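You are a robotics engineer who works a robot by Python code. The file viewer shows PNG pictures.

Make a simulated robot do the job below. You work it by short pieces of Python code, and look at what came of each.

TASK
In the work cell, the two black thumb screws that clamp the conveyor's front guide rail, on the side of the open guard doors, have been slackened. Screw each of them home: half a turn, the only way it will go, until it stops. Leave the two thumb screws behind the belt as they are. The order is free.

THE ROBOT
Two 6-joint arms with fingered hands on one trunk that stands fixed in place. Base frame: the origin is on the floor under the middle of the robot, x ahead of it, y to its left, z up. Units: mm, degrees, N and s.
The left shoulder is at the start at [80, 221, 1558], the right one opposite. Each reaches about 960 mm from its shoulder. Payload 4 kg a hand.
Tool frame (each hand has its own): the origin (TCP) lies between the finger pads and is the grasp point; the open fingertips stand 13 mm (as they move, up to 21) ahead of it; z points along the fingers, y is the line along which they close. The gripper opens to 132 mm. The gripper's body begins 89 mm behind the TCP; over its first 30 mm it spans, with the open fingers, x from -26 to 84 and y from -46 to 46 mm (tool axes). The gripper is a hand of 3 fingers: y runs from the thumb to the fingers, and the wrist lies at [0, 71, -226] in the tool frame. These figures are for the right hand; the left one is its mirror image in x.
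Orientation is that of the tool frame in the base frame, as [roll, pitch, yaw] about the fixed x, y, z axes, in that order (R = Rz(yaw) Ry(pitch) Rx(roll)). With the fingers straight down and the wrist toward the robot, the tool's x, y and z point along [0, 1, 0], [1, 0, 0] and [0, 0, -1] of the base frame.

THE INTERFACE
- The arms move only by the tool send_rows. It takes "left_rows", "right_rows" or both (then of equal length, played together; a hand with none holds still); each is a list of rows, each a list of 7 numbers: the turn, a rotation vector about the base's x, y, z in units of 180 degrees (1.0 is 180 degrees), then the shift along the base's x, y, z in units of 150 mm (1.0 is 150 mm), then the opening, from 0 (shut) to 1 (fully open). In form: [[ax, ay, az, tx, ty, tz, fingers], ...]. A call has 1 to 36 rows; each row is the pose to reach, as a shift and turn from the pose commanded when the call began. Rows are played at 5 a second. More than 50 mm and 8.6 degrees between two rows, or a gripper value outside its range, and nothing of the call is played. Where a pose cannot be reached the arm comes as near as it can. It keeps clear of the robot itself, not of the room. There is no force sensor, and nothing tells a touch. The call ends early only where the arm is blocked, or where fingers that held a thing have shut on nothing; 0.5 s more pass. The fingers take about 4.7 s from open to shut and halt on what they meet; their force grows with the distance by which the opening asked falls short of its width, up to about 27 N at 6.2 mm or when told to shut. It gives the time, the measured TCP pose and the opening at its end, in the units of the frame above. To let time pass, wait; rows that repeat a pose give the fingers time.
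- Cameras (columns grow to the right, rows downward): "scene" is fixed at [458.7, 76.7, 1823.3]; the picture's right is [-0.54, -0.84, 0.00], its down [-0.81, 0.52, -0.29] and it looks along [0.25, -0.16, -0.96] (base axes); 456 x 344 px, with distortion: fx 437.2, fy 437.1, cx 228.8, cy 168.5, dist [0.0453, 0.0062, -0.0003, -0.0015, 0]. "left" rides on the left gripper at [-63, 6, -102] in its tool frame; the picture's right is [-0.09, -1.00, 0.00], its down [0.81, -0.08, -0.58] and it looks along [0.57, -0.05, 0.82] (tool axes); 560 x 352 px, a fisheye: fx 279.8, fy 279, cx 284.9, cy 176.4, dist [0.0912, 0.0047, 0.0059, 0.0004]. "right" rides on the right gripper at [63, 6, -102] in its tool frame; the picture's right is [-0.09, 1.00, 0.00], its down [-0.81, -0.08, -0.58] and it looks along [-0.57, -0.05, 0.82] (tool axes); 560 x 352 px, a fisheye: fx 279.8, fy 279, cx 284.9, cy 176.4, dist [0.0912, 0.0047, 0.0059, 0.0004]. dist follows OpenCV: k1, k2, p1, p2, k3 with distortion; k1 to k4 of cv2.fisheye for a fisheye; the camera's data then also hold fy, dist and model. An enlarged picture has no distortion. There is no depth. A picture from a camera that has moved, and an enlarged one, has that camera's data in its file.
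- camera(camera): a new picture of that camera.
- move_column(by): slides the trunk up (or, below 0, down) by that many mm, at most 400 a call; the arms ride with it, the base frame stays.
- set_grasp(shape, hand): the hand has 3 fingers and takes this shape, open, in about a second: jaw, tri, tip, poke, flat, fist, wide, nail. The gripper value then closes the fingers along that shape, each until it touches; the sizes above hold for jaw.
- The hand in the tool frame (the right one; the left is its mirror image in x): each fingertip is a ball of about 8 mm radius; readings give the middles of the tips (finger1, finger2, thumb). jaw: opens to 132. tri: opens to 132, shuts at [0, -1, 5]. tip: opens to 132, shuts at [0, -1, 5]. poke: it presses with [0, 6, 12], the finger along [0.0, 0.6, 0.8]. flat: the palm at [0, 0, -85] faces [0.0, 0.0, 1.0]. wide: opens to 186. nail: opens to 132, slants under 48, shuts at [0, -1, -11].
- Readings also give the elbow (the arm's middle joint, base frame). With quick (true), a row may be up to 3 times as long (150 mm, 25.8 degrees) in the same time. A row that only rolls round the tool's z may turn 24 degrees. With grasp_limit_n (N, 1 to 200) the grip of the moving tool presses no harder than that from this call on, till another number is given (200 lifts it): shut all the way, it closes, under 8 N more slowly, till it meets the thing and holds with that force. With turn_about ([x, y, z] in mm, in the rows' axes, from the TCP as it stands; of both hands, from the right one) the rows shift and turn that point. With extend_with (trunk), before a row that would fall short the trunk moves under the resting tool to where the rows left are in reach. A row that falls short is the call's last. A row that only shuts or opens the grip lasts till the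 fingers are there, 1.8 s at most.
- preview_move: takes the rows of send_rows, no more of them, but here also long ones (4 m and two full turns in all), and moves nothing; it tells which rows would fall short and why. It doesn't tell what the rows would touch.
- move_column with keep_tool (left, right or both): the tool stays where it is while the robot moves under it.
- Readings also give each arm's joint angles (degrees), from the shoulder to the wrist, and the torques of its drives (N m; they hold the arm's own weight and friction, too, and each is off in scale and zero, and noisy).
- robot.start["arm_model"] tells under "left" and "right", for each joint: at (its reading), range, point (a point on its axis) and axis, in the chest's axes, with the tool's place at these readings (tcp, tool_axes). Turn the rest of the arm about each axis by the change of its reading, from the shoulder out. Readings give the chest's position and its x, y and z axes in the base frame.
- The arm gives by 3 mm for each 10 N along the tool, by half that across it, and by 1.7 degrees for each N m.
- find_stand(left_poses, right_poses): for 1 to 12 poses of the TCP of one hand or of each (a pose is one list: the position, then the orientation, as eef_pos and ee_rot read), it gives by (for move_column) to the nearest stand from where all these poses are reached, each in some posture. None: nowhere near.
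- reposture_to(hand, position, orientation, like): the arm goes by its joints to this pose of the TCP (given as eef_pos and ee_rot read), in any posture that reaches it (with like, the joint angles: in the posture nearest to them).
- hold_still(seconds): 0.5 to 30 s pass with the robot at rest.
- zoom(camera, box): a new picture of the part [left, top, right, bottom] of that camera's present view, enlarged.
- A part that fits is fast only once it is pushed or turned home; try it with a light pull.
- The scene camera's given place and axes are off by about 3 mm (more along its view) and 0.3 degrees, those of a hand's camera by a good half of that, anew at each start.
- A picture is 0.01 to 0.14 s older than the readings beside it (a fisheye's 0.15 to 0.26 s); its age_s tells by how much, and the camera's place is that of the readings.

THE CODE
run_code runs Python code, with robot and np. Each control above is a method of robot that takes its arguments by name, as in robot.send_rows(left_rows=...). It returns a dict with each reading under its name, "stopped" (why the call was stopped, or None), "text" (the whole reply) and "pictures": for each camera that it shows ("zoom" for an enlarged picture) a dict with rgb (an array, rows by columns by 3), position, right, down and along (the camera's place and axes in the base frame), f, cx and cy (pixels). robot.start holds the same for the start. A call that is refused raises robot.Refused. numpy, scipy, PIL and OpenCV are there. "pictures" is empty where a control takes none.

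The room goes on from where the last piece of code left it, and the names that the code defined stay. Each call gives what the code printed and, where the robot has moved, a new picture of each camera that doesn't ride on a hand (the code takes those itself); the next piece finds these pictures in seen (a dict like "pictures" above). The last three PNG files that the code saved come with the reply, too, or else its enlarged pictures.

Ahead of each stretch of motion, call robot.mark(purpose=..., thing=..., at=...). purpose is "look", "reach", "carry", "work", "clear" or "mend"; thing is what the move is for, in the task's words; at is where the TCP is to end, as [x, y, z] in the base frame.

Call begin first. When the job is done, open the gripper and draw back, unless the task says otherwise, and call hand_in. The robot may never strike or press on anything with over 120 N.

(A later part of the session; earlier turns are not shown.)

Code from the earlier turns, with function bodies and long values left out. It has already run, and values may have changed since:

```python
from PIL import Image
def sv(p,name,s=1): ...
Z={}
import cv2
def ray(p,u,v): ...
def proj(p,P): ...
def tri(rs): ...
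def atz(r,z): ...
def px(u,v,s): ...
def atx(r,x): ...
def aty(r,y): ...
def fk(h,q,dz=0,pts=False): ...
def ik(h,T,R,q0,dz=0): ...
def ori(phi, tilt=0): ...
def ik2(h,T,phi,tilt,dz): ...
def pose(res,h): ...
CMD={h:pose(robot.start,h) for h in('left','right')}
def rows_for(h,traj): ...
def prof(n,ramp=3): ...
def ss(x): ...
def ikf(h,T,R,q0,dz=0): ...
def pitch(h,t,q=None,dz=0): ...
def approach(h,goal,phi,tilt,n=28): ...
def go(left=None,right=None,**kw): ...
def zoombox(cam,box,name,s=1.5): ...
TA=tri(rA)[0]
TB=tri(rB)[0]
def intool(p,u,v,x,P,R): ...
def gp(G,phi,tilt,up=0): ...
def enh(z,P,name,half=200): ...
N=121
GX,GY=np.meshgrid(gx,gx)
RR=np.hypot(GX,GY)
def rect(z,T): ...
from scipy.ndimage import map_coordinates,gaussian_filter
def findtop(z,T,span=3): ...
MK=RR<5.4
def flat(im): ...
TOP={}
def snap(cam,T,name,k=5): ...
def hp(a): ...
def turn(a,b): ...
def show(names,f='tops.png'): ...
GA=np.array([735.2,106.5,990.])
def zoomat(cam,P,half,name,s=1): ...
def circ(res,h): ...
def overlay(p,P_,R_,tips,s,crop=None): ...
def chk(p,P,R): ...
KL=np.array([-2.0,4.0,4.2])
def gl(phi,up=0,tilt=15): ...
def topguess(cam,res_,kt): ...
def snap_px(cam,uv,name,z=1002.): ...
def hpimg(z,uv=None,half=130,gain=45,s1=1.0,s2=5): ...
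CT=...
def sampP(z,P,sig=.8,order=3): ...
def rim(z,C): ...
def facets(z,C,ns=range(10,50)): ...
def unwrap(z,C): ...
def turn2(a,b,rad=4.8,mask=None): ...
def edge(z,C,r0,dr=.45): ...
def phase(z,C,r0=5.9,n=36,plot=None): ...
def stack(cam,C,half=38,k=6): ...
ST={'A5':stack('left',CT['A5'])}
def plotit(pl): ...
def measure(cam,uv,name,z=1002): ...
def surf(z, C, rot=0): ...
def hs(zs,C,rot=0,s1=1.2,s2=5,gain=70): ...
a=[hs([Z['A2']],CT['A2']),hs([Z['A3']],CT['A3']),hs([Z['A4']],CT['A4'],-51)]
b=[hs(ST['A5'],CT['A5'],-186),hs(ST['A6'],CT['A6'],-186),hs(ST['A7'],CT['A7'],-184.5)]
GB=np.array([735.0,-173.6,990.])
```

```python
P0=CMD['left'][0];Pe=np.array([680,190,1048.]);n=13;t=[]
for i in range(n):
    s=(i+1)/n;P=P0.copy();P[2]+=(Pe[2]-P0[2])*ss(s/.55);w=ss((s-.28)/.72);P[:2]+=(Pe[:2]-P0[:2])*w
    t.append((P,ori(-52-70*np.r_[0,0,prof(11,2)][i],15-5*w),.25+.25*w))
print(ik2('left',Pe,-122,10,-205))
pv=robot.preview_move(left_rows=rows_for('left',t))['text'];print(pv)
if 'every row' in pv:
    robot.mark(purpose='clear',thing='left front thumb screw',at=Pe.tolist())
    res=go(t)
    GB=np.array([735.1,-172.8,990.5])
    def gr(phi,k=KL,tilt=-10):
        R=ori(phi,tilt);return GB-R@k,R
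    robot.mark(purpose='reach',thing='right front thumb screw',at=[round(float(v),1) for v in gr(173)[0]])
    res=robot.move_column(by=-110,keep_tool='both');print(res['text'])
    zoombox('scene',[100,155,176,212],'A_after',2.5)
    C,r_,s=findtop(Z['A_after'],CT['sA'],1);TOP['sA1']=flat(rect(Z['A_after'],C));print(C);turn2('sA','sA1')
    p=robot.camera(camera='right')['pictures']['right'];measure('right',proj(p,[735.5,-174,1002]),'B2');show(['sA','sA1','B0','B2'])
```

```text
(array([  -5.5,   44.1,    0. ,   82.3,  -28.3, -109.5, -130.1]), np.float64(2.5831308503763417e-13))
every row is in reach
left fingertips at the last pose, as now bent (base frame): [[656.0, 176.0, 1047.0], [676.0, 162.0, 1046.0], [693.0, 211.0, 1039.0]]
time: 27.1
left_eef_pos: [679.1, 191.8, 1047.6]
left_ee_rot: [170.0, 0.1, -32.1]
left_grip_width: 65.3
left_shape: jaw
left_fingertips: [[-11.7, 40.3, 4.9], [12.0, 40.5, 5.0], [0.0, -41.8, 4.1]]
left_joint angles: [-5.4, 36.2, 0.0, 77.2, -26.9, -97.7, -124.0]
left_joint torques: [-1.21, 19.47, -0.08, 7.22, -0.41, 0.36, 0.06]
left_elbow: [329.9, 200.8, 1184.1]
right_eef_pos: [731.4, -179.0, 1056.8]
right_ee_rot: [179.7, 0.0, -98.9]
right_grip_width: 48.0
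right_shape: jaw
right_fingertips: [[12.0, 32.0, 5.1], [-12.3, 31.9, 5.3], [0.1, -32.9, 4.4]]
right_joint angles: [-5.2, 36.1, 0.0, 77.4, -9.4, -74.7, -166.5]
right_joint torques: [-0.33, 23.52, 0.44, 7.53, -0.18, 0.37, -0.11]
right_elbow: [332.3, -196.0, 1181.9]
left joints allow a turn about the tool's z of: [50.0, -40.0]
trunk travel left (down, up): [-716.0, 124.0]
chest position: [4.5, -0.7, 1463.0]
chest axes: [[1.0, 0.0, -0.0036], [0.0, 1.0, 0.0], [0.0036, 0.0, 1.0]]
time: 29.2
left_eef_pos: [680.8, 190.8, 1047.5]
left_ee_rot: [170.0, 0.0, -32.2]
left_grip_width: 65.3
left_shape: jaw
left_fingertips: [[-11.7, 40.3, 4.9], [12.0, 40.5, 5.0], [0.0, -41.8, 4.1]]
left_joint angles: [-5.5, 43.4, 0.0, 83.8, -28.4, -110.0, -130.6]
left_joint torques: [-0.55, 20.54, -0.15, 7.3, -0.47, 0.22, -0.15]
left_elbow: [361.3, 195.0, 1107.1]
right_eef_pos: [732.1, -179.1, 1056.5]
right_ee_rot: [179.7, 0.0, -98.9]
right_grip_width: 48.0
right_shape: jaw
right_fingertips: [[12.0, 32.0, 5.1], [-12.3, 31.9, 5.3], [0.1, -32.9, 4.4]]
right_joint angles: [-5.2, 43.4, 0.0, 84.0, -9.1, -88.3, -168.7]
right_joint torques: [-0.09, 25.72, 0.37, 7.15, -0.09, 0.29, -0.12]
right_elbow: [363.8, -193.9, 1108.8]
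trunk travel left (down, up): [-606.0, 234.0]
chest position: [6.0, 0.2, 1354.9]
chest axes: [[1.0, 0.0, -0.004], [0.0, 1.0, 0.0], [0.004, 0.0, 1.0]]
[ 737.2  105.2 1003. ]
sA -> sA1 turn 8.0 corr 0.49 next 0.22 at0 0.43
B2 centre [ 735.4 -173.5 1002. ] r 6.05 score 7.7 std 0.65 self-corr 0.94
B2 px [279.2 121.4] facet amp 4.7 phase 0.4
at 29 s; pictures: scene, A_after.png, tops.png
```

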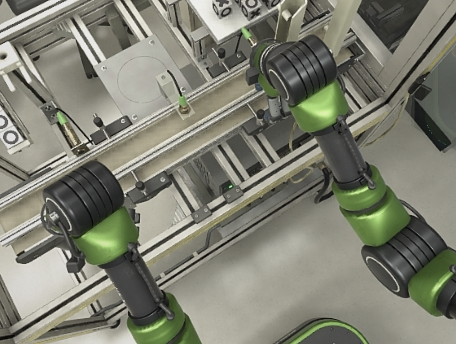

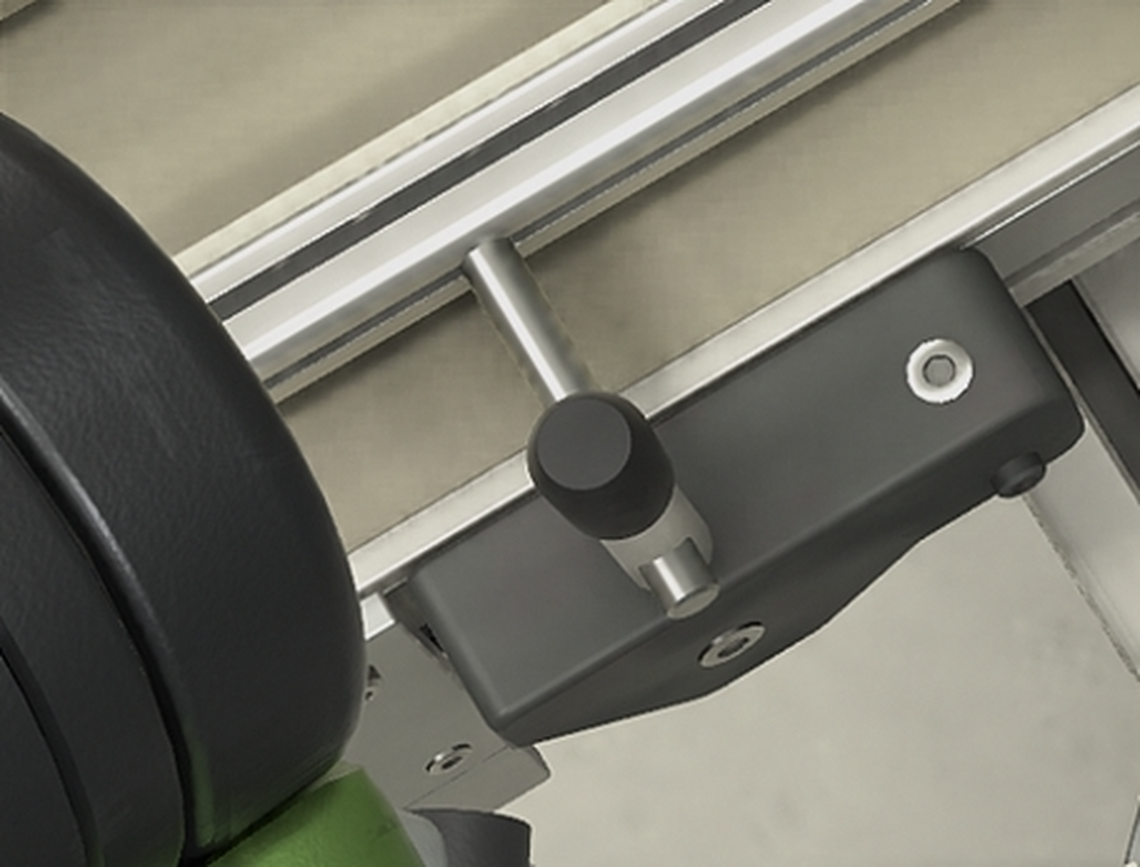

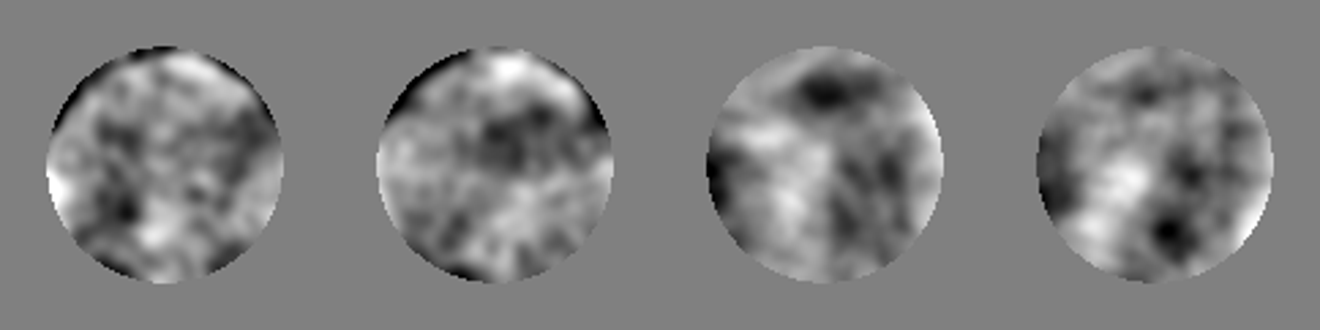

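```python
def difftest(ref,s0,s1):
    m=RR<4.9;Q=np.linalg.qr(np.stack([np.ones_like(GX),GX,GY,GX*GX,GY*GY,GX*GY],-1)[m])[0];f=lambda v:v-Q@(Q.T@v)
    A=gaussian_filter(np.mean([TOP[n]/TOP[n][MK].std() for n in ref],0),2).astype('float32');D=f(gaussian_filter(TOP[s1]-TOP[s0],2)[m]);out=[]
    for t_ in range(-350,0,5):
        out.append((round(float(np.corrcoef(f((cv2.warpAffine(A,cv2.getRotationMatrix2D((60,60),t_,1),(N,N))-A)[m]),D)[0,1]),2),t_))
    print('best',sorted(out)[::-1][:4],'all',out[::6])
difftest(['A0','A1','A2','A3'],'sA','sA1')
CMD['right']=(np.array([731.6,-179.2,1056.3]),ori(171.1,0.3));P0=CMD['right'][0];Pg,Rg=gr(173)
t=[(P0+(Pg-P0)*np.array([min(1,1.6*s),min(1,1.6*s),s]),ori(171+2*s,-10*min(1,s*1.4)),.36-.15*s) for s in prof(8,2)]
pv=robot.preview_move(right_rows=rows_for('right',t))['text'];print(pv)
if 'every row' in pv:
    res=go(right=t);print('goal',Pg)
    p=robot.camera(camera='right')['pictures']['right'];measure('right',proj(p,[735.5,-173.5,1002]),'B3')
    P_,R_=pose(res,'right');print('knob in tool (nominal camera)',R_.T@(np.r_[CT['B3'][:2],990.5]-p['position'])+[63,6,-102])
    zoomat('right',TB,70,'R4',1.5);sv(p,'f.png',2)
    print('knuckle',proj(p,P_+R_@[10,-59,-44]))
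```

```text
best [(0.46, -100), (0.46, -105), (0.45, -95), (0.45, -110)] all [(0.09, -350), (0.23, -320), (0.2, -290), (0.14, -260), (0.08, -230), (0.21, -200), (0.37, -170), (0.4, -140), (0.45, -110), (0.38, -80), (0.21, -50), (0.01, -20)]
every row is in reach
right fingertips at the last pose, as now bent (base frame): [[706.0, -184.0, 984.0], [709.0, -160.0, 984.0], [771.0, -179.0, 997.0]]
time: 31.4
left_eef_pos: [679.6, 192.2, 1046.3]
left_ee_rot: [170.0, 0.0, -32.2]
left_grip_width: 65.3
left_shape: jaw
left_fingertips: [[-11.7, 40.3, 4.9], [12.0, 40.5, 5.0], [0.0, -41.8, 4.1]]
left_joint angles: [-5.5, 43.4, 0.0, 83.7, -28.4, -109.9, -130.6]
left_joint torques: [-0.99, 20.27, -0.29, 7.21, -0.49, 0.33, 0.01]
left_elbow: [361.3, 195.0, 1107.1]
right_eef_pos: [737.6, -174.7, 996.5]
right_ee_rot: [-170.0, 0.0, -97.4]
right_grip_width: 27.7
right_shape: jaw
right_fingertips: [[11.8, 21.9, 5.4], [-12.3, 21.5, 4.7], [0.0, -22.7, 3.9]]
right_joint angles: [-6.4, 33.2, 0.0, 88.4, -11.1, -72.5, -167.8]
right_joint torques: [-0.16, 22.14, 0.26, 7.12, -0.18, 0.6, -0.06]
right_elbow: [316.2, -191.7, 1061.4]
right joints allow a turn about the tool's z of: [100.0, 0.0]
trunk travel left (down, up): [-606.0, 234.0]
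chest position: [5.5, 0.2, 1354.8]
chest axes: [[1.0, 0.0, -0.0036], [0.0, 1.0, 0.0], [0.0036, 0.0, 1.0]]
goal [ 738.  -175.2  995.3]
B3 centre [ 735.5 -173.6 1002. ] r 5.95 score 7.9 std 0.99 self-corr 0.98
B3 px [283.7 168.6] facet amp 6.0 phase 0.0
knob in tool (nominal camera) [-0.2  1.7  6. ]
knuckle [ 97.6 219.9]
at 31 s; pictures: scene, R4.png, f.png
```

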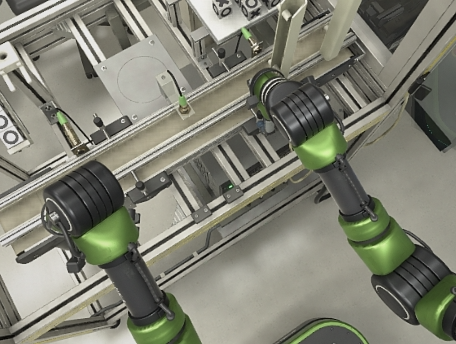

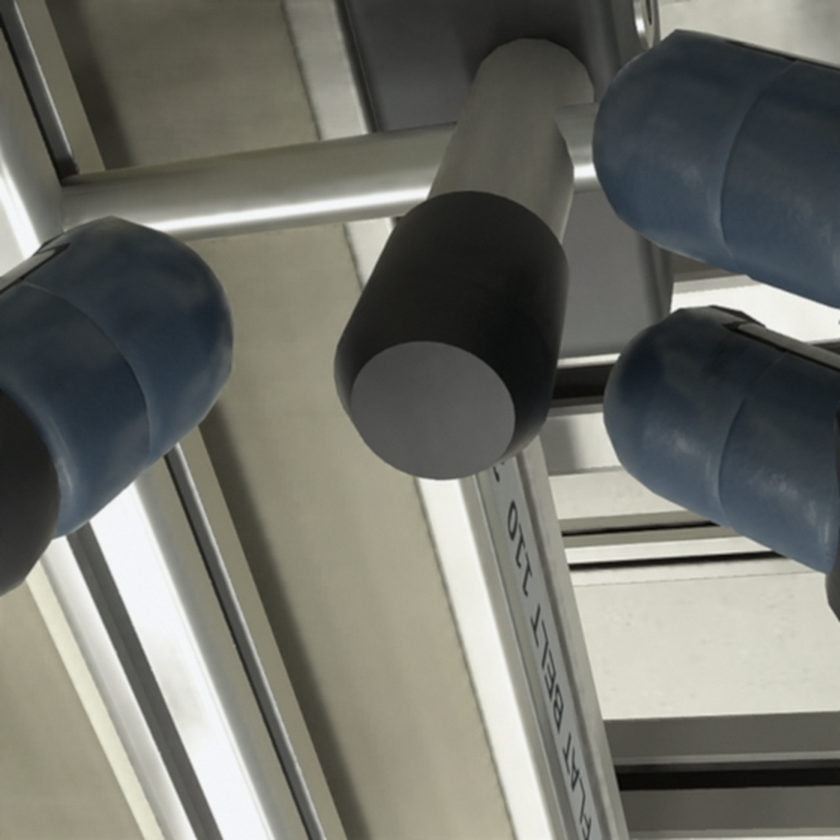

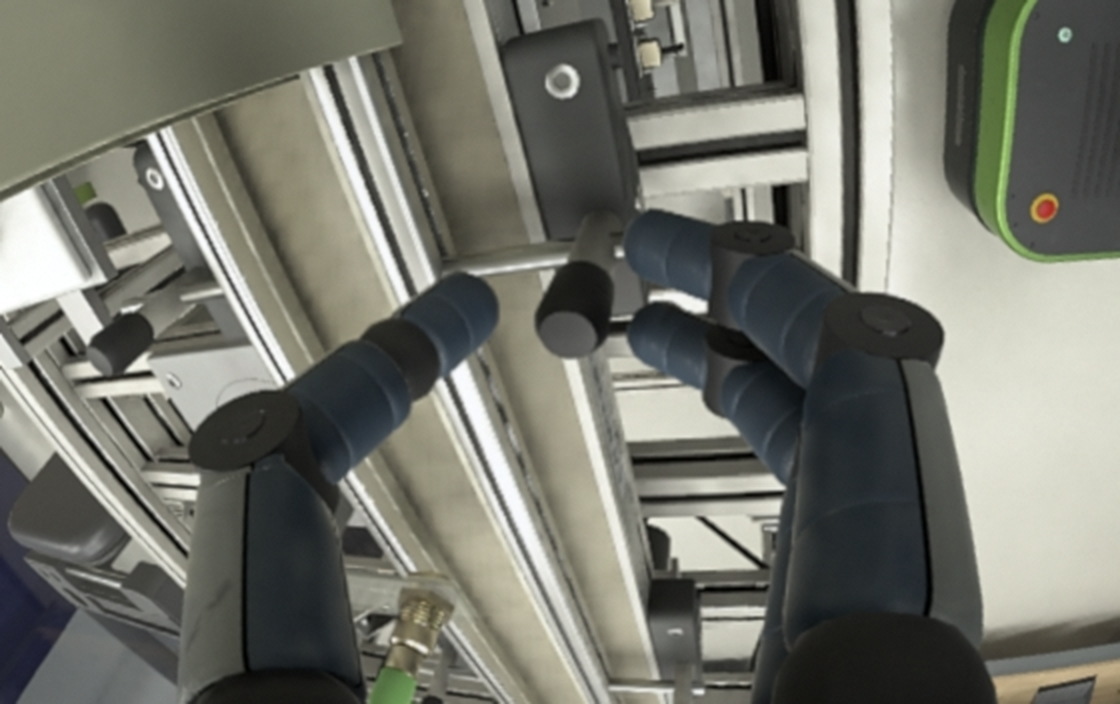

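```python
print('knuckle outer',intool(p,*px(190,450,2),10,P_,R_),'channel corner',atz(ray(p,*px(402,43,2)),968.5))
res=go(right=[(*gr(173),0)],grasp_limit_n=15)
measure('right',(283.7,168.6),'B4');print(circ(res,'right'))
zoomat('right',TB,70,'R4',1.5)
c_=circ(res,'right')
if np.hypot(*(c_[0]-KL)[:2])<3 and res['right_grip_width']<14:
    robot.mark(purpose='work',thing='right front thumb screw',at=[round(float(v),1) for v in gr(75)[0]])
    res=go(right=[(*gr(173-23*s),0) for s in prof(4,1)],grasp_limit_n=15)
    measure('right',(283.7,168.6),'B5');print(circ(res,'right'));zoomat('right',TB,70,'R5',1.5);sv(Z['R5_full'],'f.png',2)
```

```text
knuckle outer [ 10.  -58.8 -46.3] channel corner [ 767.  -237.2  968.5]
time: 33.1
left_eef_pos: [679.9, 192.1, 1046.2]
left_ee_rot: [170.0, 0.1, -32.2]
left_grip_width: 65.3
left_shape: jaw
left_fingertips: [[-11.7, 40.3, 4.9], [12.0, 40.5, 5.0], [0.0, -41.8, 4.1]]
left_joint angles: [-5.5, 43.4, 0.0, 83.7, -28.4, -109.9, -130.6]
left_joint torques: [-1.06, 20.27, 0.08, 7.19, -0.39, 0.28, 0.08]
left_elbow: [361.3, 195.0, 1107.1]
right_eef_pos: [737.3, -174.9, 995.9]
right_ee_rot: [-170.0, 0.0, -97.4]
right_grip_width: 5.6
right_shape: jaw
right_fingertips: [[11.8, 4.6, 3.9], [-11.8, 15.5, 5.4], [0.0, -10.0, 3.1]]
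right_joint angles: [-6.3, 33.2, 0.0, 88.3, -11.1, -72.5, -167.8]
right_joint torques: [-0.88, 23.51, 0.5, 7.85, -0.09, 0.47, -0.06]
right_elbow: [316.2, -191.7, 1061.4]
right joints allow a turn about the tool's z of: [100.0, 0.0]
trunk travel left (down, up): [-606.0, 234.0]
chest position: [6.1, 0.1, 1354.8]
chest axes: [[1.0, 0.0, -0.004], [0.0, 1.0, 0.0001], [0.004, -0.0001, 1.0]]
B4 centre [ 736.2 -172.9 1002. ] r 6.00 score 8.0 std 0.94 self-corr 0.98
B4 px [284.9 170.9] facet amp 6.9 phase -0.0
(array([-2.4,  4.4,  4. ]), np.float64(14.224690651012157), array([ 734., -172.]), array([991.3, 987.9, 994.6]))
time: 34.5
left_eef_pos: [679.6, 192.2, 1046.1]
left_ee_rot: [170.0, 0.1, -32.2]
left_grip_width: 65.3
left_shape: jaw
left_fingertips: [[-11.7, 40.3, 4.9], [12.0, 40.5, 5.0], [0.0, -41.8, 4.1]]
left_joint angles: [-5.5, 43.4, 0.0, 83.7, -28.4, -109.9, -130.6]
left_joint torques: [-0.67, 20.26, -0.46, 6.52, -0.41, 0.34, 0.02]
left_elbow: [361.3, 195.0, 1107.1]
right_eef_pos: [737.4, -175.7, 995.9]
right_ee_rot: [-169.9, 0.1, -119.7]
right_grip_width: 5.6
right_shape: jaw
right_fingertips: [[11.8, 4.6, 3.9], [-11.8, 15.5, 5.4], [0.0, -10.0, 3.1]]
right_joint angles: [-10.1, 35.8, 0.0, 83.8, -30.1, -78.5, -145.2]
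right_joint torques: [-0.78, 24.41, 0.36, 7.44, -0.85, 0.29, -0.09]
right_elbow: [328.8, -175.4, 1073.1]
right joints allow a turn about the tool's z of: [70.0, -20.0]
trunk travel left (down, up): [-606.0, 234.0]
chest position: [5.7, 0.4, 1354.8]
chest axes: [[1.0, 0.0, -0.0038], [0.0, 1.0, -0.0001], [0.0038, 0.0001, 1.0]]
B5 centre [ 734.9 -174.8 1002. ] r 6.05 score 8.0 std 0.77 self-corr 0.98
B5 px [285.8 170.7] facet amp 7.3 phase -0.7
(array([-2.4,  4.4,  4. ]), np.float64(14.222859696555329), array([ 735.5, -171.8]), array([991.2, 987.9, 994.6]))
at 34 s; pictures: scene, R4.png, R5.png, f.png
```

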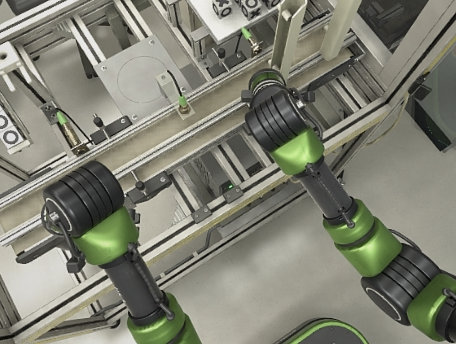

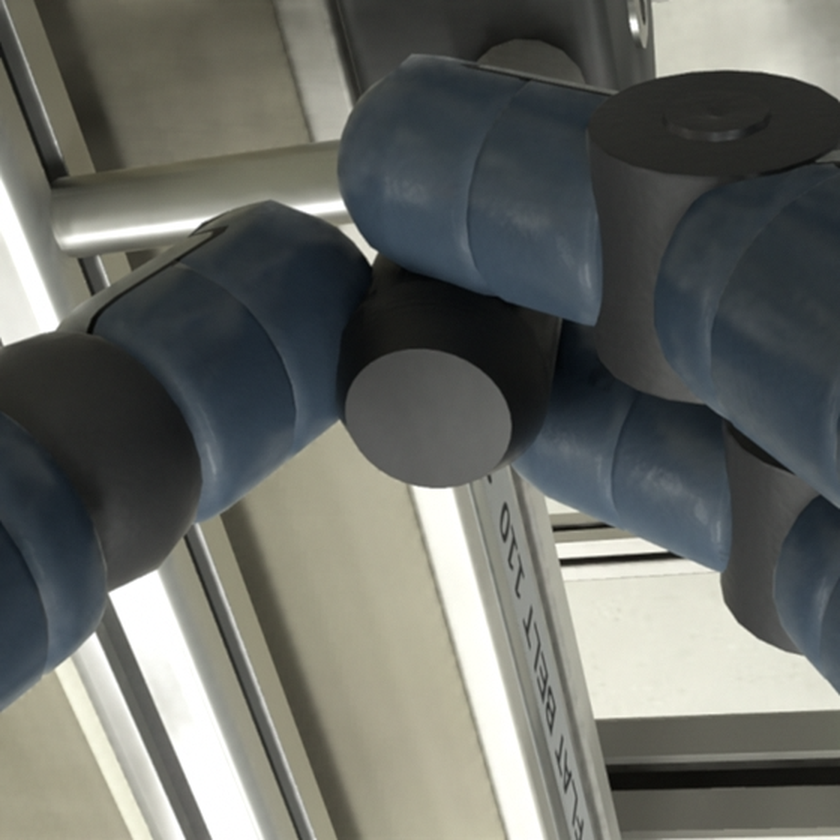

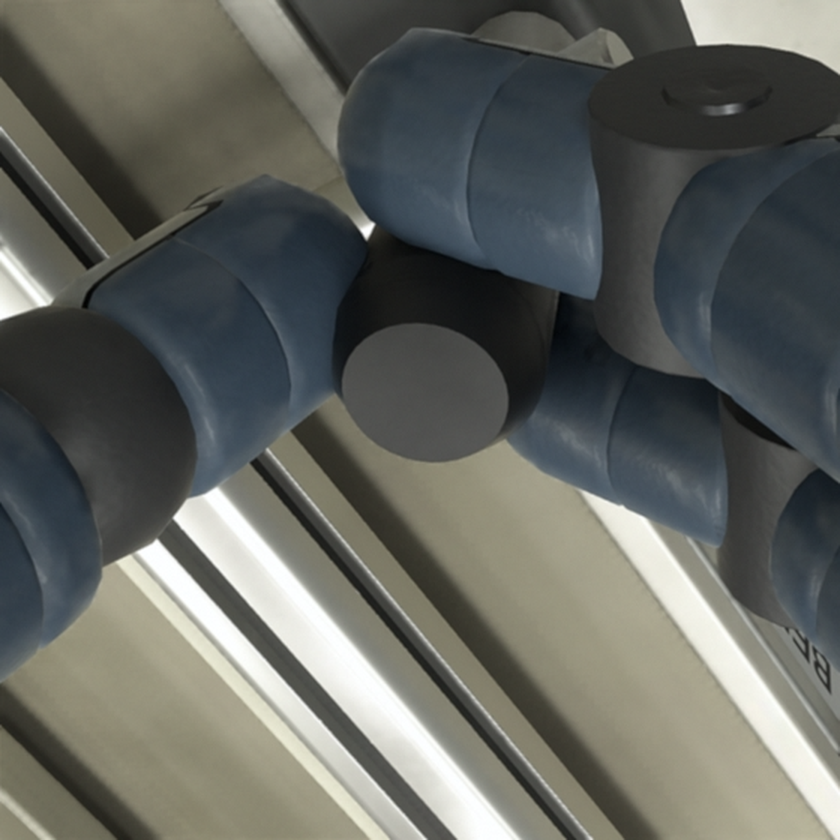

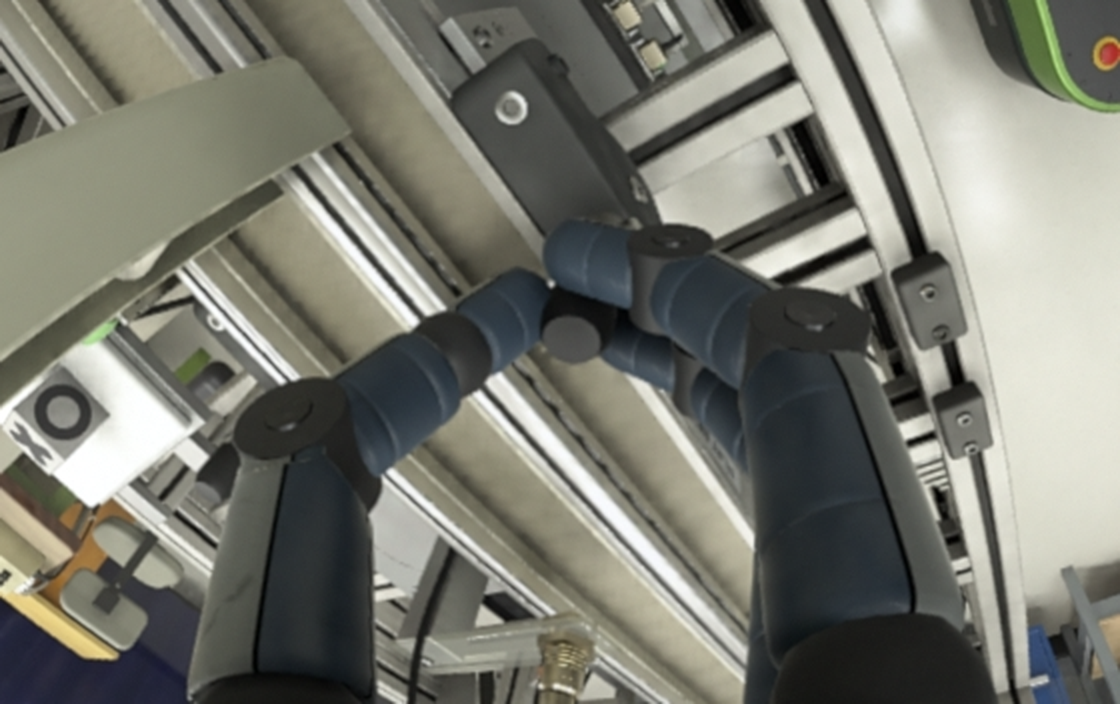

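```python
for a in('B0','B2','B3','B4'): turn2(a,'B5');turn(a,'B5')
turn2('B0','B4');turn2('B3','B4')
show(['B0','B2','B3','B4','B5'])
pl=[]
for n in('B3','B4','B5'):
    print([round(float(np.degrees(np.angle(phase(q,CT[n],6.0)[0]))/36),1) for q in ST[n]]);phase(ST[n][1],CT[n],6.0,plot=pl)
plotit(pl)
```

```text
B0 -> B5 turn -204.0 corr 0.44 next 0.43 at0 -0.32
B0 -> B5 turn (ccw+) -204.0 corr 0.27 next 0.23
B2 -> B5 turn -54.0 corr 0.56 next 0.27 at0 -0.37
B2 -> B5 turn (ccw+) -46.0 corr 0.33 next 0.23
B3 -> B5 turn -178.0 corr 0.72 next 0.38 at0 -0.55
B3 -> B5 turn (ccw+) -181.0 corr 0.37 next 0.23
B4 -> B5 turn -175.0 corr 0.73 next 0.32 at0 -0.51
B4 -> B5 turn (ccw+) -179.0 corr 0.36 next 0.23
B0 -> B4 turn 78.0 corr 0.49 next 0.45 at0 0.11
B3 -> B4 turn -1.0 corr 0.94 next 0.36 at0 0.93
[-0.1, 0.1, 0.1, 0.1, 0.2, 0.1]
[-0.1, 0.1, -0.0, -0.1, 0.0, -0.0]
[-0.9, -0.8, -0.6, -0.7, -0.6, -0.6]
at 34 s; pictures: tops.png, p.png
```

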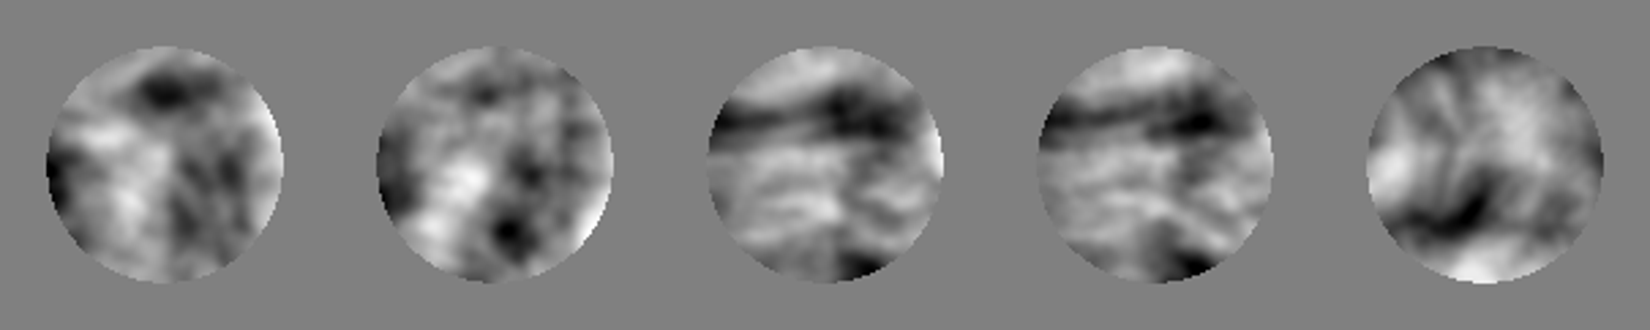

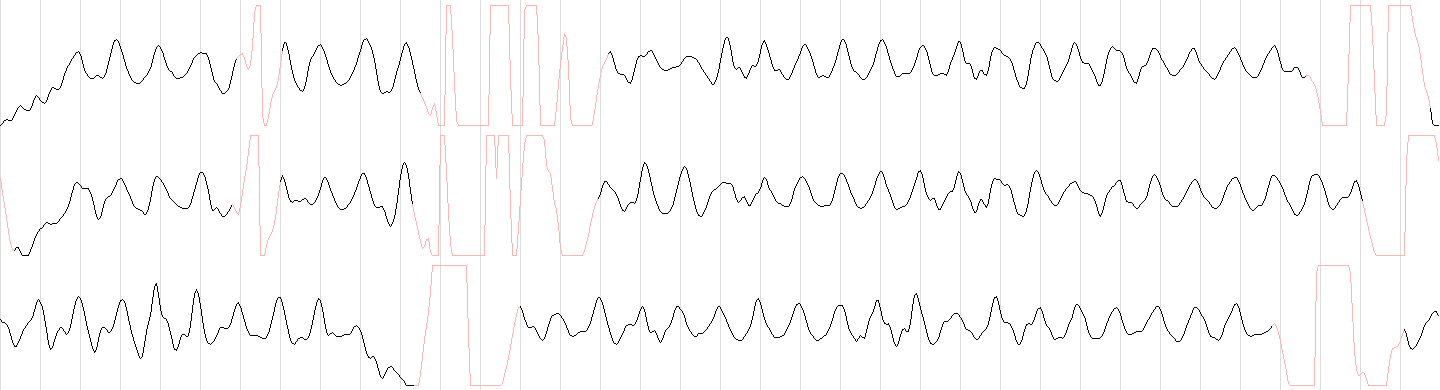

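```python
print('knuckle outer',intool(Z['R5_full'],*px(232,435,2),10,*pose(res,'right')))
res=go(right=[(*gr(150-24*s),0) for s in prof(4,1)],grasp_limit_n=15)
measure('right',(285.7,170.6),'B6');print(circ(res,'right'));zoomat('right',TB,70,'R5',1.5);sv(Z['R5_full'],'f.png',2)
```

```text
knuckle outer [ 10.  -54.5 -40.2]
time: 35.8
left_eef_pos: [679.6, 192.4, 1046.2]
left_ee_rot: [170.0, 0.0, -32.2]
left_grip_width: 65.3
left_shape: jaw
left_fingertips: [[-11.7, 40.3, 4.9], [12.0, 40.5, 5.0], [0.0, -41.8, 4.1]]
left_joint angles: [-5.5, 43.4, 0.0, 83.7, -28.4, -109.9, -130.6]
left_joint torques: [-0.82, 19.89, 0.18, 7.0, -0.39, 0.35, 0.08]
left_elbow: [361.3, 195.0, 1107.1]
right_eef_pos: [734.7, -175.9, 995.5]
right_ee_rot: [-170.0, 0.2, -144.0]
right_grip_width: 6.2
right_shape: jaw
right_fingertips: [[11.8, 4.6, 3.9], [-11.8, 15.5, 5.4], [0.0, -10.0, 3.1]]
right_joint angles: [-12.7, 41.1, 0.0, 74.1, -44.7, -89.6, -123.5]
right_joint torques: [-0.43, 25.39, 0.34, 7.21, -1.2, 0.22, -0.04]
right_elbow: [345.7, -157.6, 1096.0]
right joints allow a turn about the tool's z of: [50.0, -50.0]
trunk travel left (down, up): [-606.0, 234.0]
chest position: [5.7, 0.5, 1354.8]
chest axes: [[1.0, 0.0, -0.0038], [0.0, 1.0, -0.0003], [0.0038, 0.0003, 1.0]]
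B6 centre [ 733.9 -174.5 1002. ] r 6.00 score 7.9 std 0.52 self-corr 0.94
B6 px [286.2 170.5] facet amp 6.6 phase 4.9
(array([-2.4,  4.4,  4. ]), np.float64(14.228692396560001), array([ 734.5, -171.5]), array([990.8, 987.5, 994.2]))
at 36 s; pictures: scene, R5.png, f.png
```

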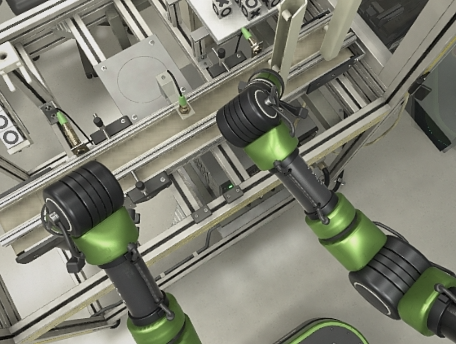

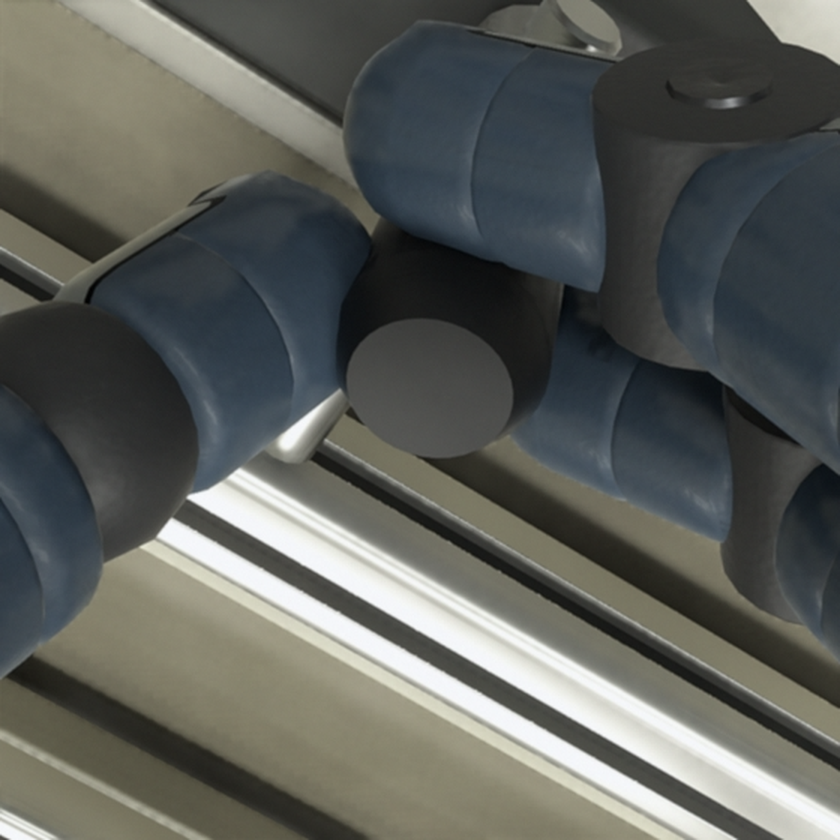

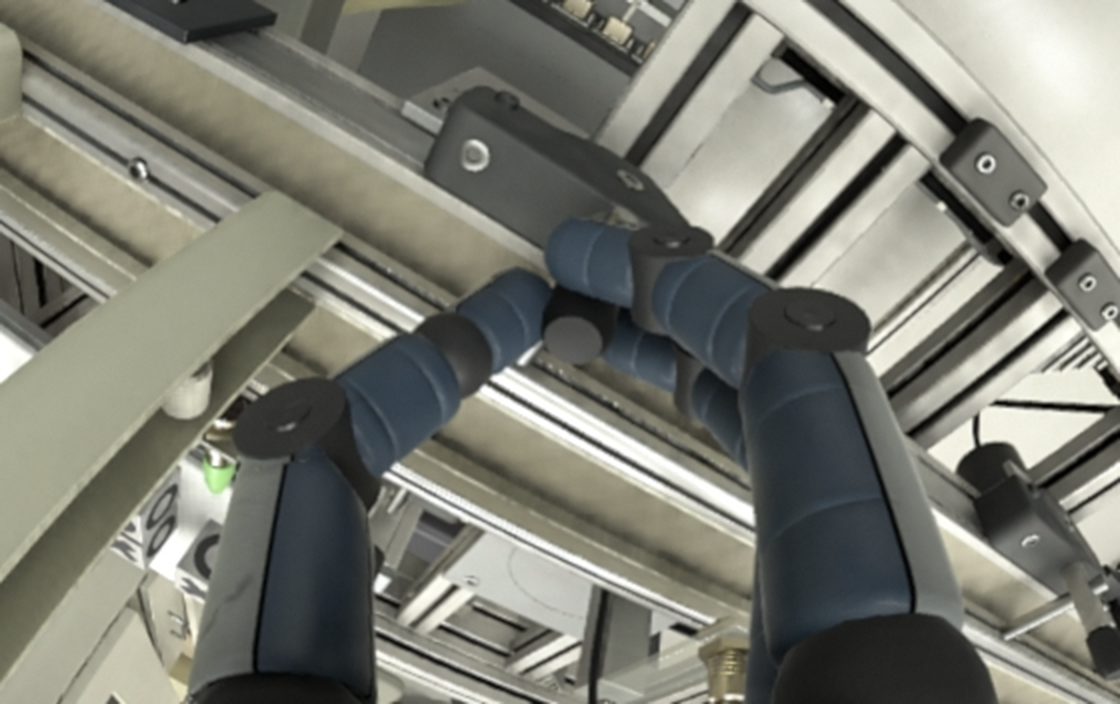

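```python
t=[(*gr(126-51*s),0) for s in prof(9,1)]
pv=robot.preview_move(right_rows=rows_for('right',t))['text'];print(pv)
def brief(res): print({k:res[k] for k in('stopped','right_eef_pos','right_ee_rot','right_grip_width','right_fingertips','right_joint angles','right_joint torques')})
import io,contextlib
def gq(**k):
    with contextlib.redirect_stdout(io.StringIO()): r_=go(**k)
    brief(r_)
    if r_['stopped']: print(r_['text']);raise RuntimeError('stopped')
    return r_
if 'every row' in pv:
    res=gq(right=t,grasp_limit_n=15);measure('right',(286,170.5),'B7')
    res=gq(right=[(*gr(75),.21)]);measure('right',(285,170),'B8')
    KO=np.array([-.5,2,4.2])
    res=gq(right=[(*gr(75+98*s,KL+(KO-KL)*min(1,3*np.sin(np.pi*s))),.21) for s in prof(14,1)]);measure('right',(284,169),'B9')
    res=gq(right=[(*gr(173),0)],grasp_limit_n=15);measure('right',(285,170.5),'B10');print(circ(res,'right'))
    zoomat('right',TB,70,'R5',1.5)
```

```text
every row is in reach
right fingertips at the last pose, as now bent (base frame): [[722.0, -168.0, 990.0], [747.0, -165.0, 987.0], [729.0, -186.0, 994.0]]
{'stopped': None, 'right_eef_pos': [731.3, -174.8, 996.1], 'right_ee_rot': [-170.0, -0.2, 164.8], 'right_grip_width': 6.2, 'right_fingertips': [[11.8, 4.6, 3.9], [-11.7, 13.8, 5.1], [0.1, -9.4, 3.0]], 'right_joint angles': [-12.5, 62.4, 0.0, 32.9, -48.2, -114.5, -75.6], 'right_joint torques': [-0.3, 32.21, 0.14, 7.96, -0.93, 0.51, 0.24]}
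B7 centre [ 731.5 -173.4 1002. ] r 5.95 score 7.6 std 0.39 self-corr 0.90
B7 px [286.7 170.2] facet amp 6.7 phase -2.9
{'stopped': None, 'right_eef_pos': [731.0, -174.7, 996.4], 'right_ee_rot': [-169.8, -0.1, 164.9], 'right_grip_width': 29.2, 'right_fingertips': [[11.8, 22.2, 5.0], [-11.5, 22.2, 4.9], [0.2, -22.2, 4.2]], 'right_joint angles': [-12.6, 61.9, 0.0, 34.1, -48.4, -114.8, -76.1], 'right_joint torques': [-0.33, 28.93, 0.24, 7.14, -0.94, -0.38, -0.14]}
B8 centre [ 730.5 -173.5 1002. ] r 5.95 score 7.7 std 0.34 self-corr 0.90
B8 px [285.8 168.3] facet amp 7.7 phase -3.7
{'stopped': None, 'right_eef_pos': [737.2, -175.7, 994.4], 'right_ee_rot': [-170.0, 0.0, -97.4], 'right_grip_width': 29.2, 'right_fingertips': [[11.8, 22.2, 5.0], [-11.5, 22.2, 4.9], [0.2, -22.2, 4.2]], 'right_joint angles': [-6.2, 33.0, 0.0, 88.4, -10.9, -72.4, -167.9], 'right_joint torques': [-0.91, 23.59, -0.01, 7.03, -0.36, 0.51, -0.01]}
B9 centre [ 735.5 -173.7 1002. ] r 6.05 score 7.9 std 1.01 self-corr 0.98
B9 px [283. 174.] facet amp 8.0 phase -3.4
{'stopped': None, 'right_eef_pos': [737.5, -175.7, 993.8], 'right_ee_rot': [-170.0, 0.0, -97.4], 'right_grip_width': 5.8, 'right_fingertips': [[12.1, 1.9, 2.9], [-12.0, 15.5, 4.7], [0.5, -10.4, 3.5]], 'right_joint angles': [-6.2, 33.1, 0.0, 88.3, -10.9, -72.4, -167.9], 'right_joint torques': [-0.83, 22.8, 0.33, 7.49, 0.11, -0.09, -0.08]}
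B10 centre [ 735.4 -174.1 1002. ] r 5.90 score 8.0 std 1.07 self-corr 0.98
B10 px [285.1 174.1] facet amp 7.1 phase -3.6
(array([-2.4,  4.1,  3.4]), np.float64(14.608223119647231), array([ 734.4, -172.9]), array([990.6, 986.5, 992.2]))
at 47 s; pictures: scene, R5.png
```

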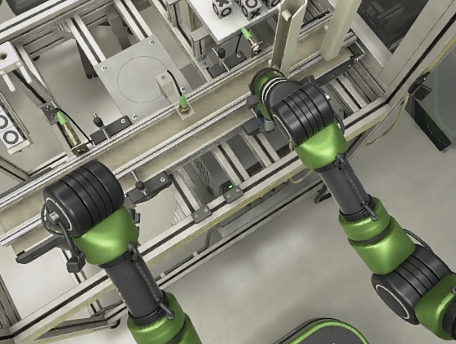

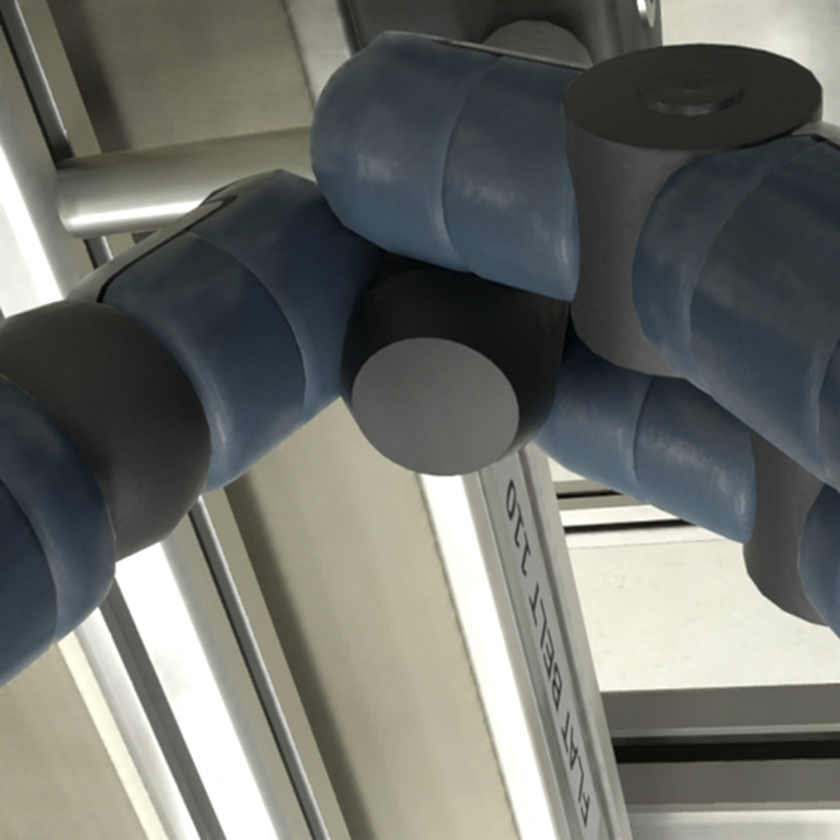

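```python
res=gq(right=[(*gr(173-87*s),0) for s in prof(14,1)],grasp_limit_n=15);measure('right',(286,172),'B11')
zoomat('right',TB,70,'R5',1.5)
```

```text
{'stopped': None, 'right_eef_pos': [732.7, -177.4, 994.0], 'right_ee_rot': [-169.7, 0.0, 176.1], 'right_grip_width': 4.9, 'right_fingertips': [[12.1, 1.9, 2.9], [-12.0, 15.5, 4.7], [0.2, -7.9, 3.4]], 'right_joint angles': [-13.2, 55.3, 0.0, 46.9, -51.9, -110.6, -88.5], 'right_joint torques': [-2.36, 28.81, 0.28, 7.04, -0.2, -0.93, -0.24]}
B11 centre [ 731.8 -174.4 1002. ] r 5.90 score 7.9 std 0.63 self-corr 0.97
B11 px [289.4 171.5] facet amp 6.6 phase -0.8
at 50 s; pictures: scene, R5.png
```

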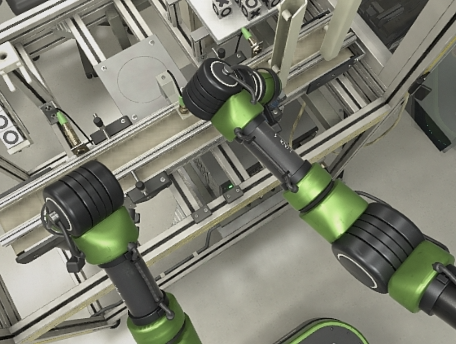

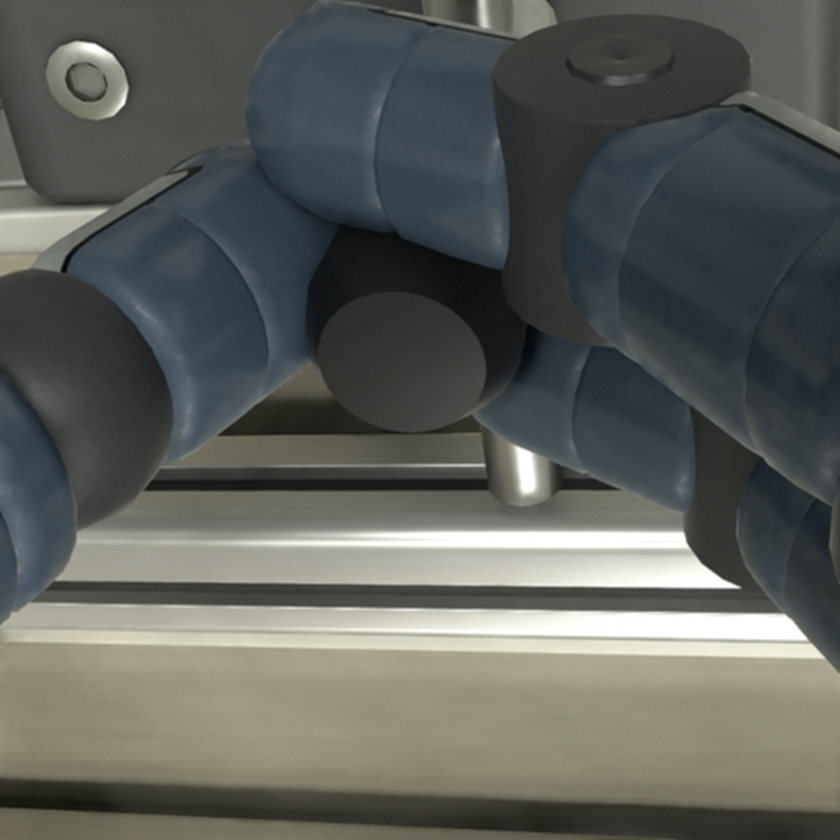

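```python
res=gq(right=[(*gr(86-9*s),0) for s in (.4,.8,1)],grasp_limit_n=15);measure('right',(289,171.5),'B12')
zoomat('right',TB,70,'R5',1.5)
```

```text
{'stopped': None, 'right_eef_pos': [731.0, -177.8, 993.9], 'right_ee_rot': [-169.6, 0.0, 167.3], 'right_grip_width': 4.8, 'right_fingertips': [[12.3, 0.8, 3.3], [-11.9, 14.7, 4.3], [0.2, -7.9, 3.4]], 'right_joint angles': [-12.7, 60.3, 0.0, 36.8, -49.6, -113.9, -78.7], 'right_joint torques': [-1.23, 31.01, 0.12, 7.62, -0.41, -0.14, 0.04]}
B12 centre [ 731.8 -173.7 1002. ] r 6.00 score 7.9 std 0.41 self-corr 0.92
B12 px [289.5 171.1] facet amp 7.9 phase 1.5
at 52 s; pictures: scene, R5.png
```

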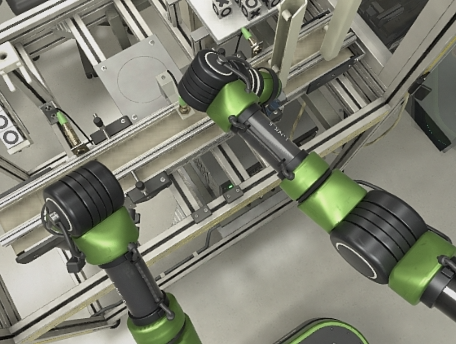

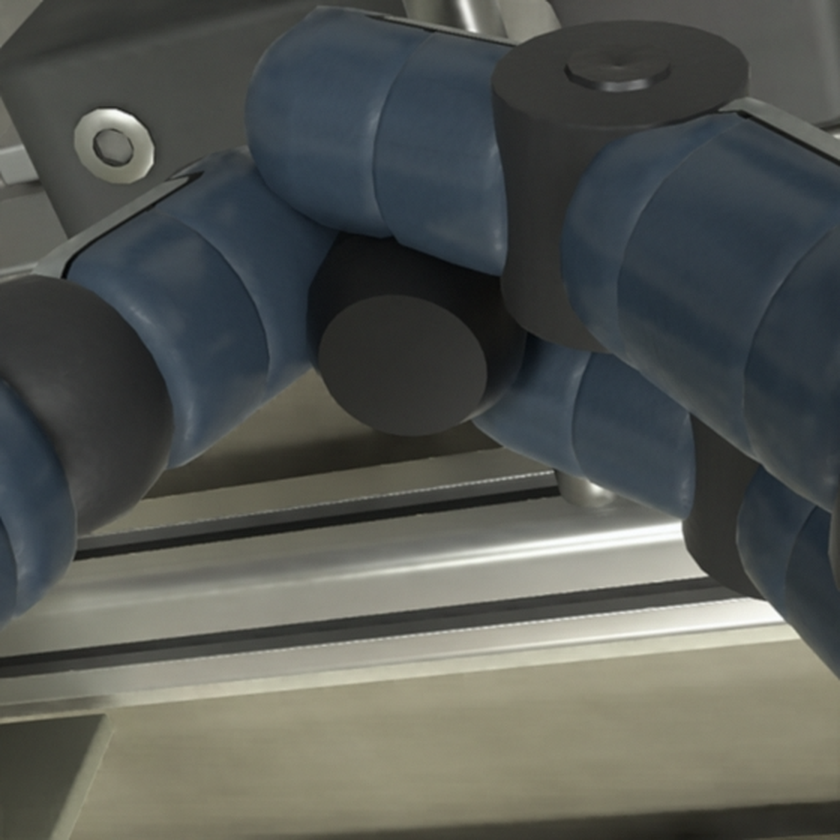

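```python
res=gq(right=[(*gr(77),.21)]);measure('right',(287,170),'B13')
GB=GB+[0,1.0,0.5]
res=gq(right=[(*gr(77+43*s,KL+(KO-KL)*np.sin(np.pi*s)),.21) for s in prof(7,1)])
res=gq(right=[(*gr(120),0)],grasp_limit_n=15);measure('right',(286,171),'B14')
res=gq(right=[(*gr(120-23*s),0) for s in prof(4,1)],grasp_limit_n=15);measure('right',(287,171),'B15')
zoomat('right',TB,70,'R5',1.5)
```

```text
{'stopped': None, 'right_eef_pos': [731.1, -175.5, 995.3], 'right_ee_rot': [-169.4, 0.0, 167.1], 'right_grip_width': 27.9, 'right_fingertips': [[12.3, 21.9, 5.2], [-12.1, 22.0, 5.5], [-0.8, -22.4, 3.3]], 'right_joint angles': [-12.8, 60.3, 0.0, 37.2, -49.7, -114.3, -78.8], 'right_joint torques': [-0.57, 28.6, 0.31, 7.4, -0.99, -0.33, -0.14]}
B13 centre [ 731.6 -173.7 1002. ] r 5.90 score 6.9 std 0.34 self-corr 0.89
B13 px [287.8 170.1] facet amp 7.3 phase 1.3
{'stopped': None, 'right_eef_pos': [733.6, -175.6, 995.1], 'right_ee_rot': [-170.0, -0.3, -150.2], 'right_grip_width': 27.9, 'right_fingertips': [[12.3, 21.9, 5.2], [-12.1, 22.0, 5.5], [-0.8, -22.4, 3.3]], 'right_joint angles': [-13.2, 43.0, 0.0, 70.7, -47.6, -93.2, -118.4], 'right_joint torques': [-0.37, 24.78, 0.41, 7.44, -0.74, 0.29, -0.08]}
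{'stopped': None, 'right_eef_pos': [735.2, -177.0, 995.5], 'right_ee_rot': [-169.9, -0.3, -150.2], 'right_grip_width': 6.6, 'right_fingertips': [[12.2, 1.7, 1.8], [-11.8, 15.4, 4.3], [0.3, -9.8, 2.7]], 'right_joint angles': [-13.2, 42.9, 0.0, 70.8, -47.5, -93.1, -118.5], 'right_joint torques': [-2.15, 25.24, 0.06, 7.38, -0.03, -0.13, -0.1]}
B14 centre [ 733.9 -174.1 1002. ] r 6.05 score 7.9 std 0.69 self-corr 0.97
B14 px [286.9 171.9] facet amp 7.3 phase 1.3
{'stopped': None, 'right_eef_pos': [731.8, -178.1, 995.1], 'right_ee_rot': [-170.0, 0.0, -172.8], 'right_grip_width': 5.6, 'right_fingertips': [[11.5, 1.7, 3.5], [-12.5, 16.0, 5.2], [-0.2, -9.0, 2.6]], 'right_joint angles': [-13.5, 50.5, 0.0, 56.5, -52.2, -105.4, -99.1], 'right_joint torques': [-1.87, 27.65, 0.41, 6.99, -0.25, -0.43, -0.06]}
B15 centre [ 733.6 -174.  1002. ] r 6.05 score 7.9 std 0.67 self-corr 0.97
B15 px [287.1 172.7] facet amp 6.9 phase 0.9
at 60 s; pictures: scene, R5.png
```

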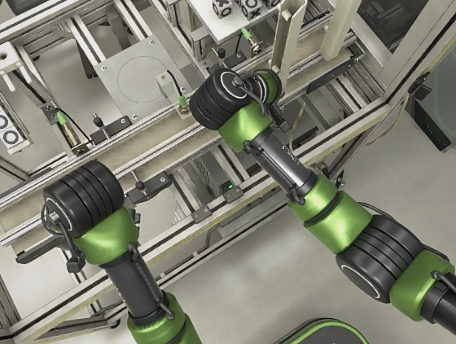

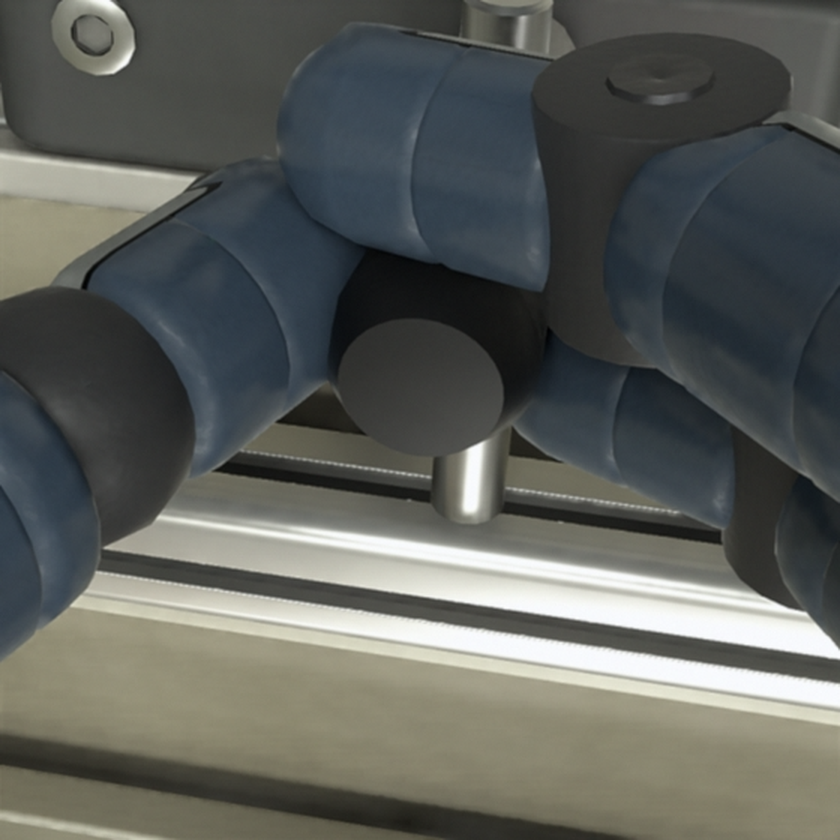

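```python
res=gq(right=[(*gr(97-15*s),0) for s in prof(3,1)],grasp_limit_n=15);measure('right',(287,171),'B16')
zoomat('right',TB,70,'R5',1.5)
```

```text
{'stopped': None, 'right_eef_pos': [732.0, -178.6, 995.0], 'right_ee_rot': [-169.8, -0.4, 172.1], 'right_grip_width': 5.5, 'right_fingertips': [[11.6, 1.1, 2.7], [-11.5, 14.4, 3.4], [-0.1, -7.3, 2.9]], 'right_joint angles': [-13.0, 57.7, 0.0, 42.4, -51.1, -112.4, -84.4], 'right_joint torques': [-3.27, 29.79, 0.04, 7.28, 0.32, -0.75, -0.18]}
B16 centre [ 732.3 -173.6 1002. ] r 5.90 score 7.9 std 0.51 self-corr 0.95
B16 px [289.3 170.3] facet amp 7.3 phase 1.0
at 61 s; pictures: scene, R5.png
```

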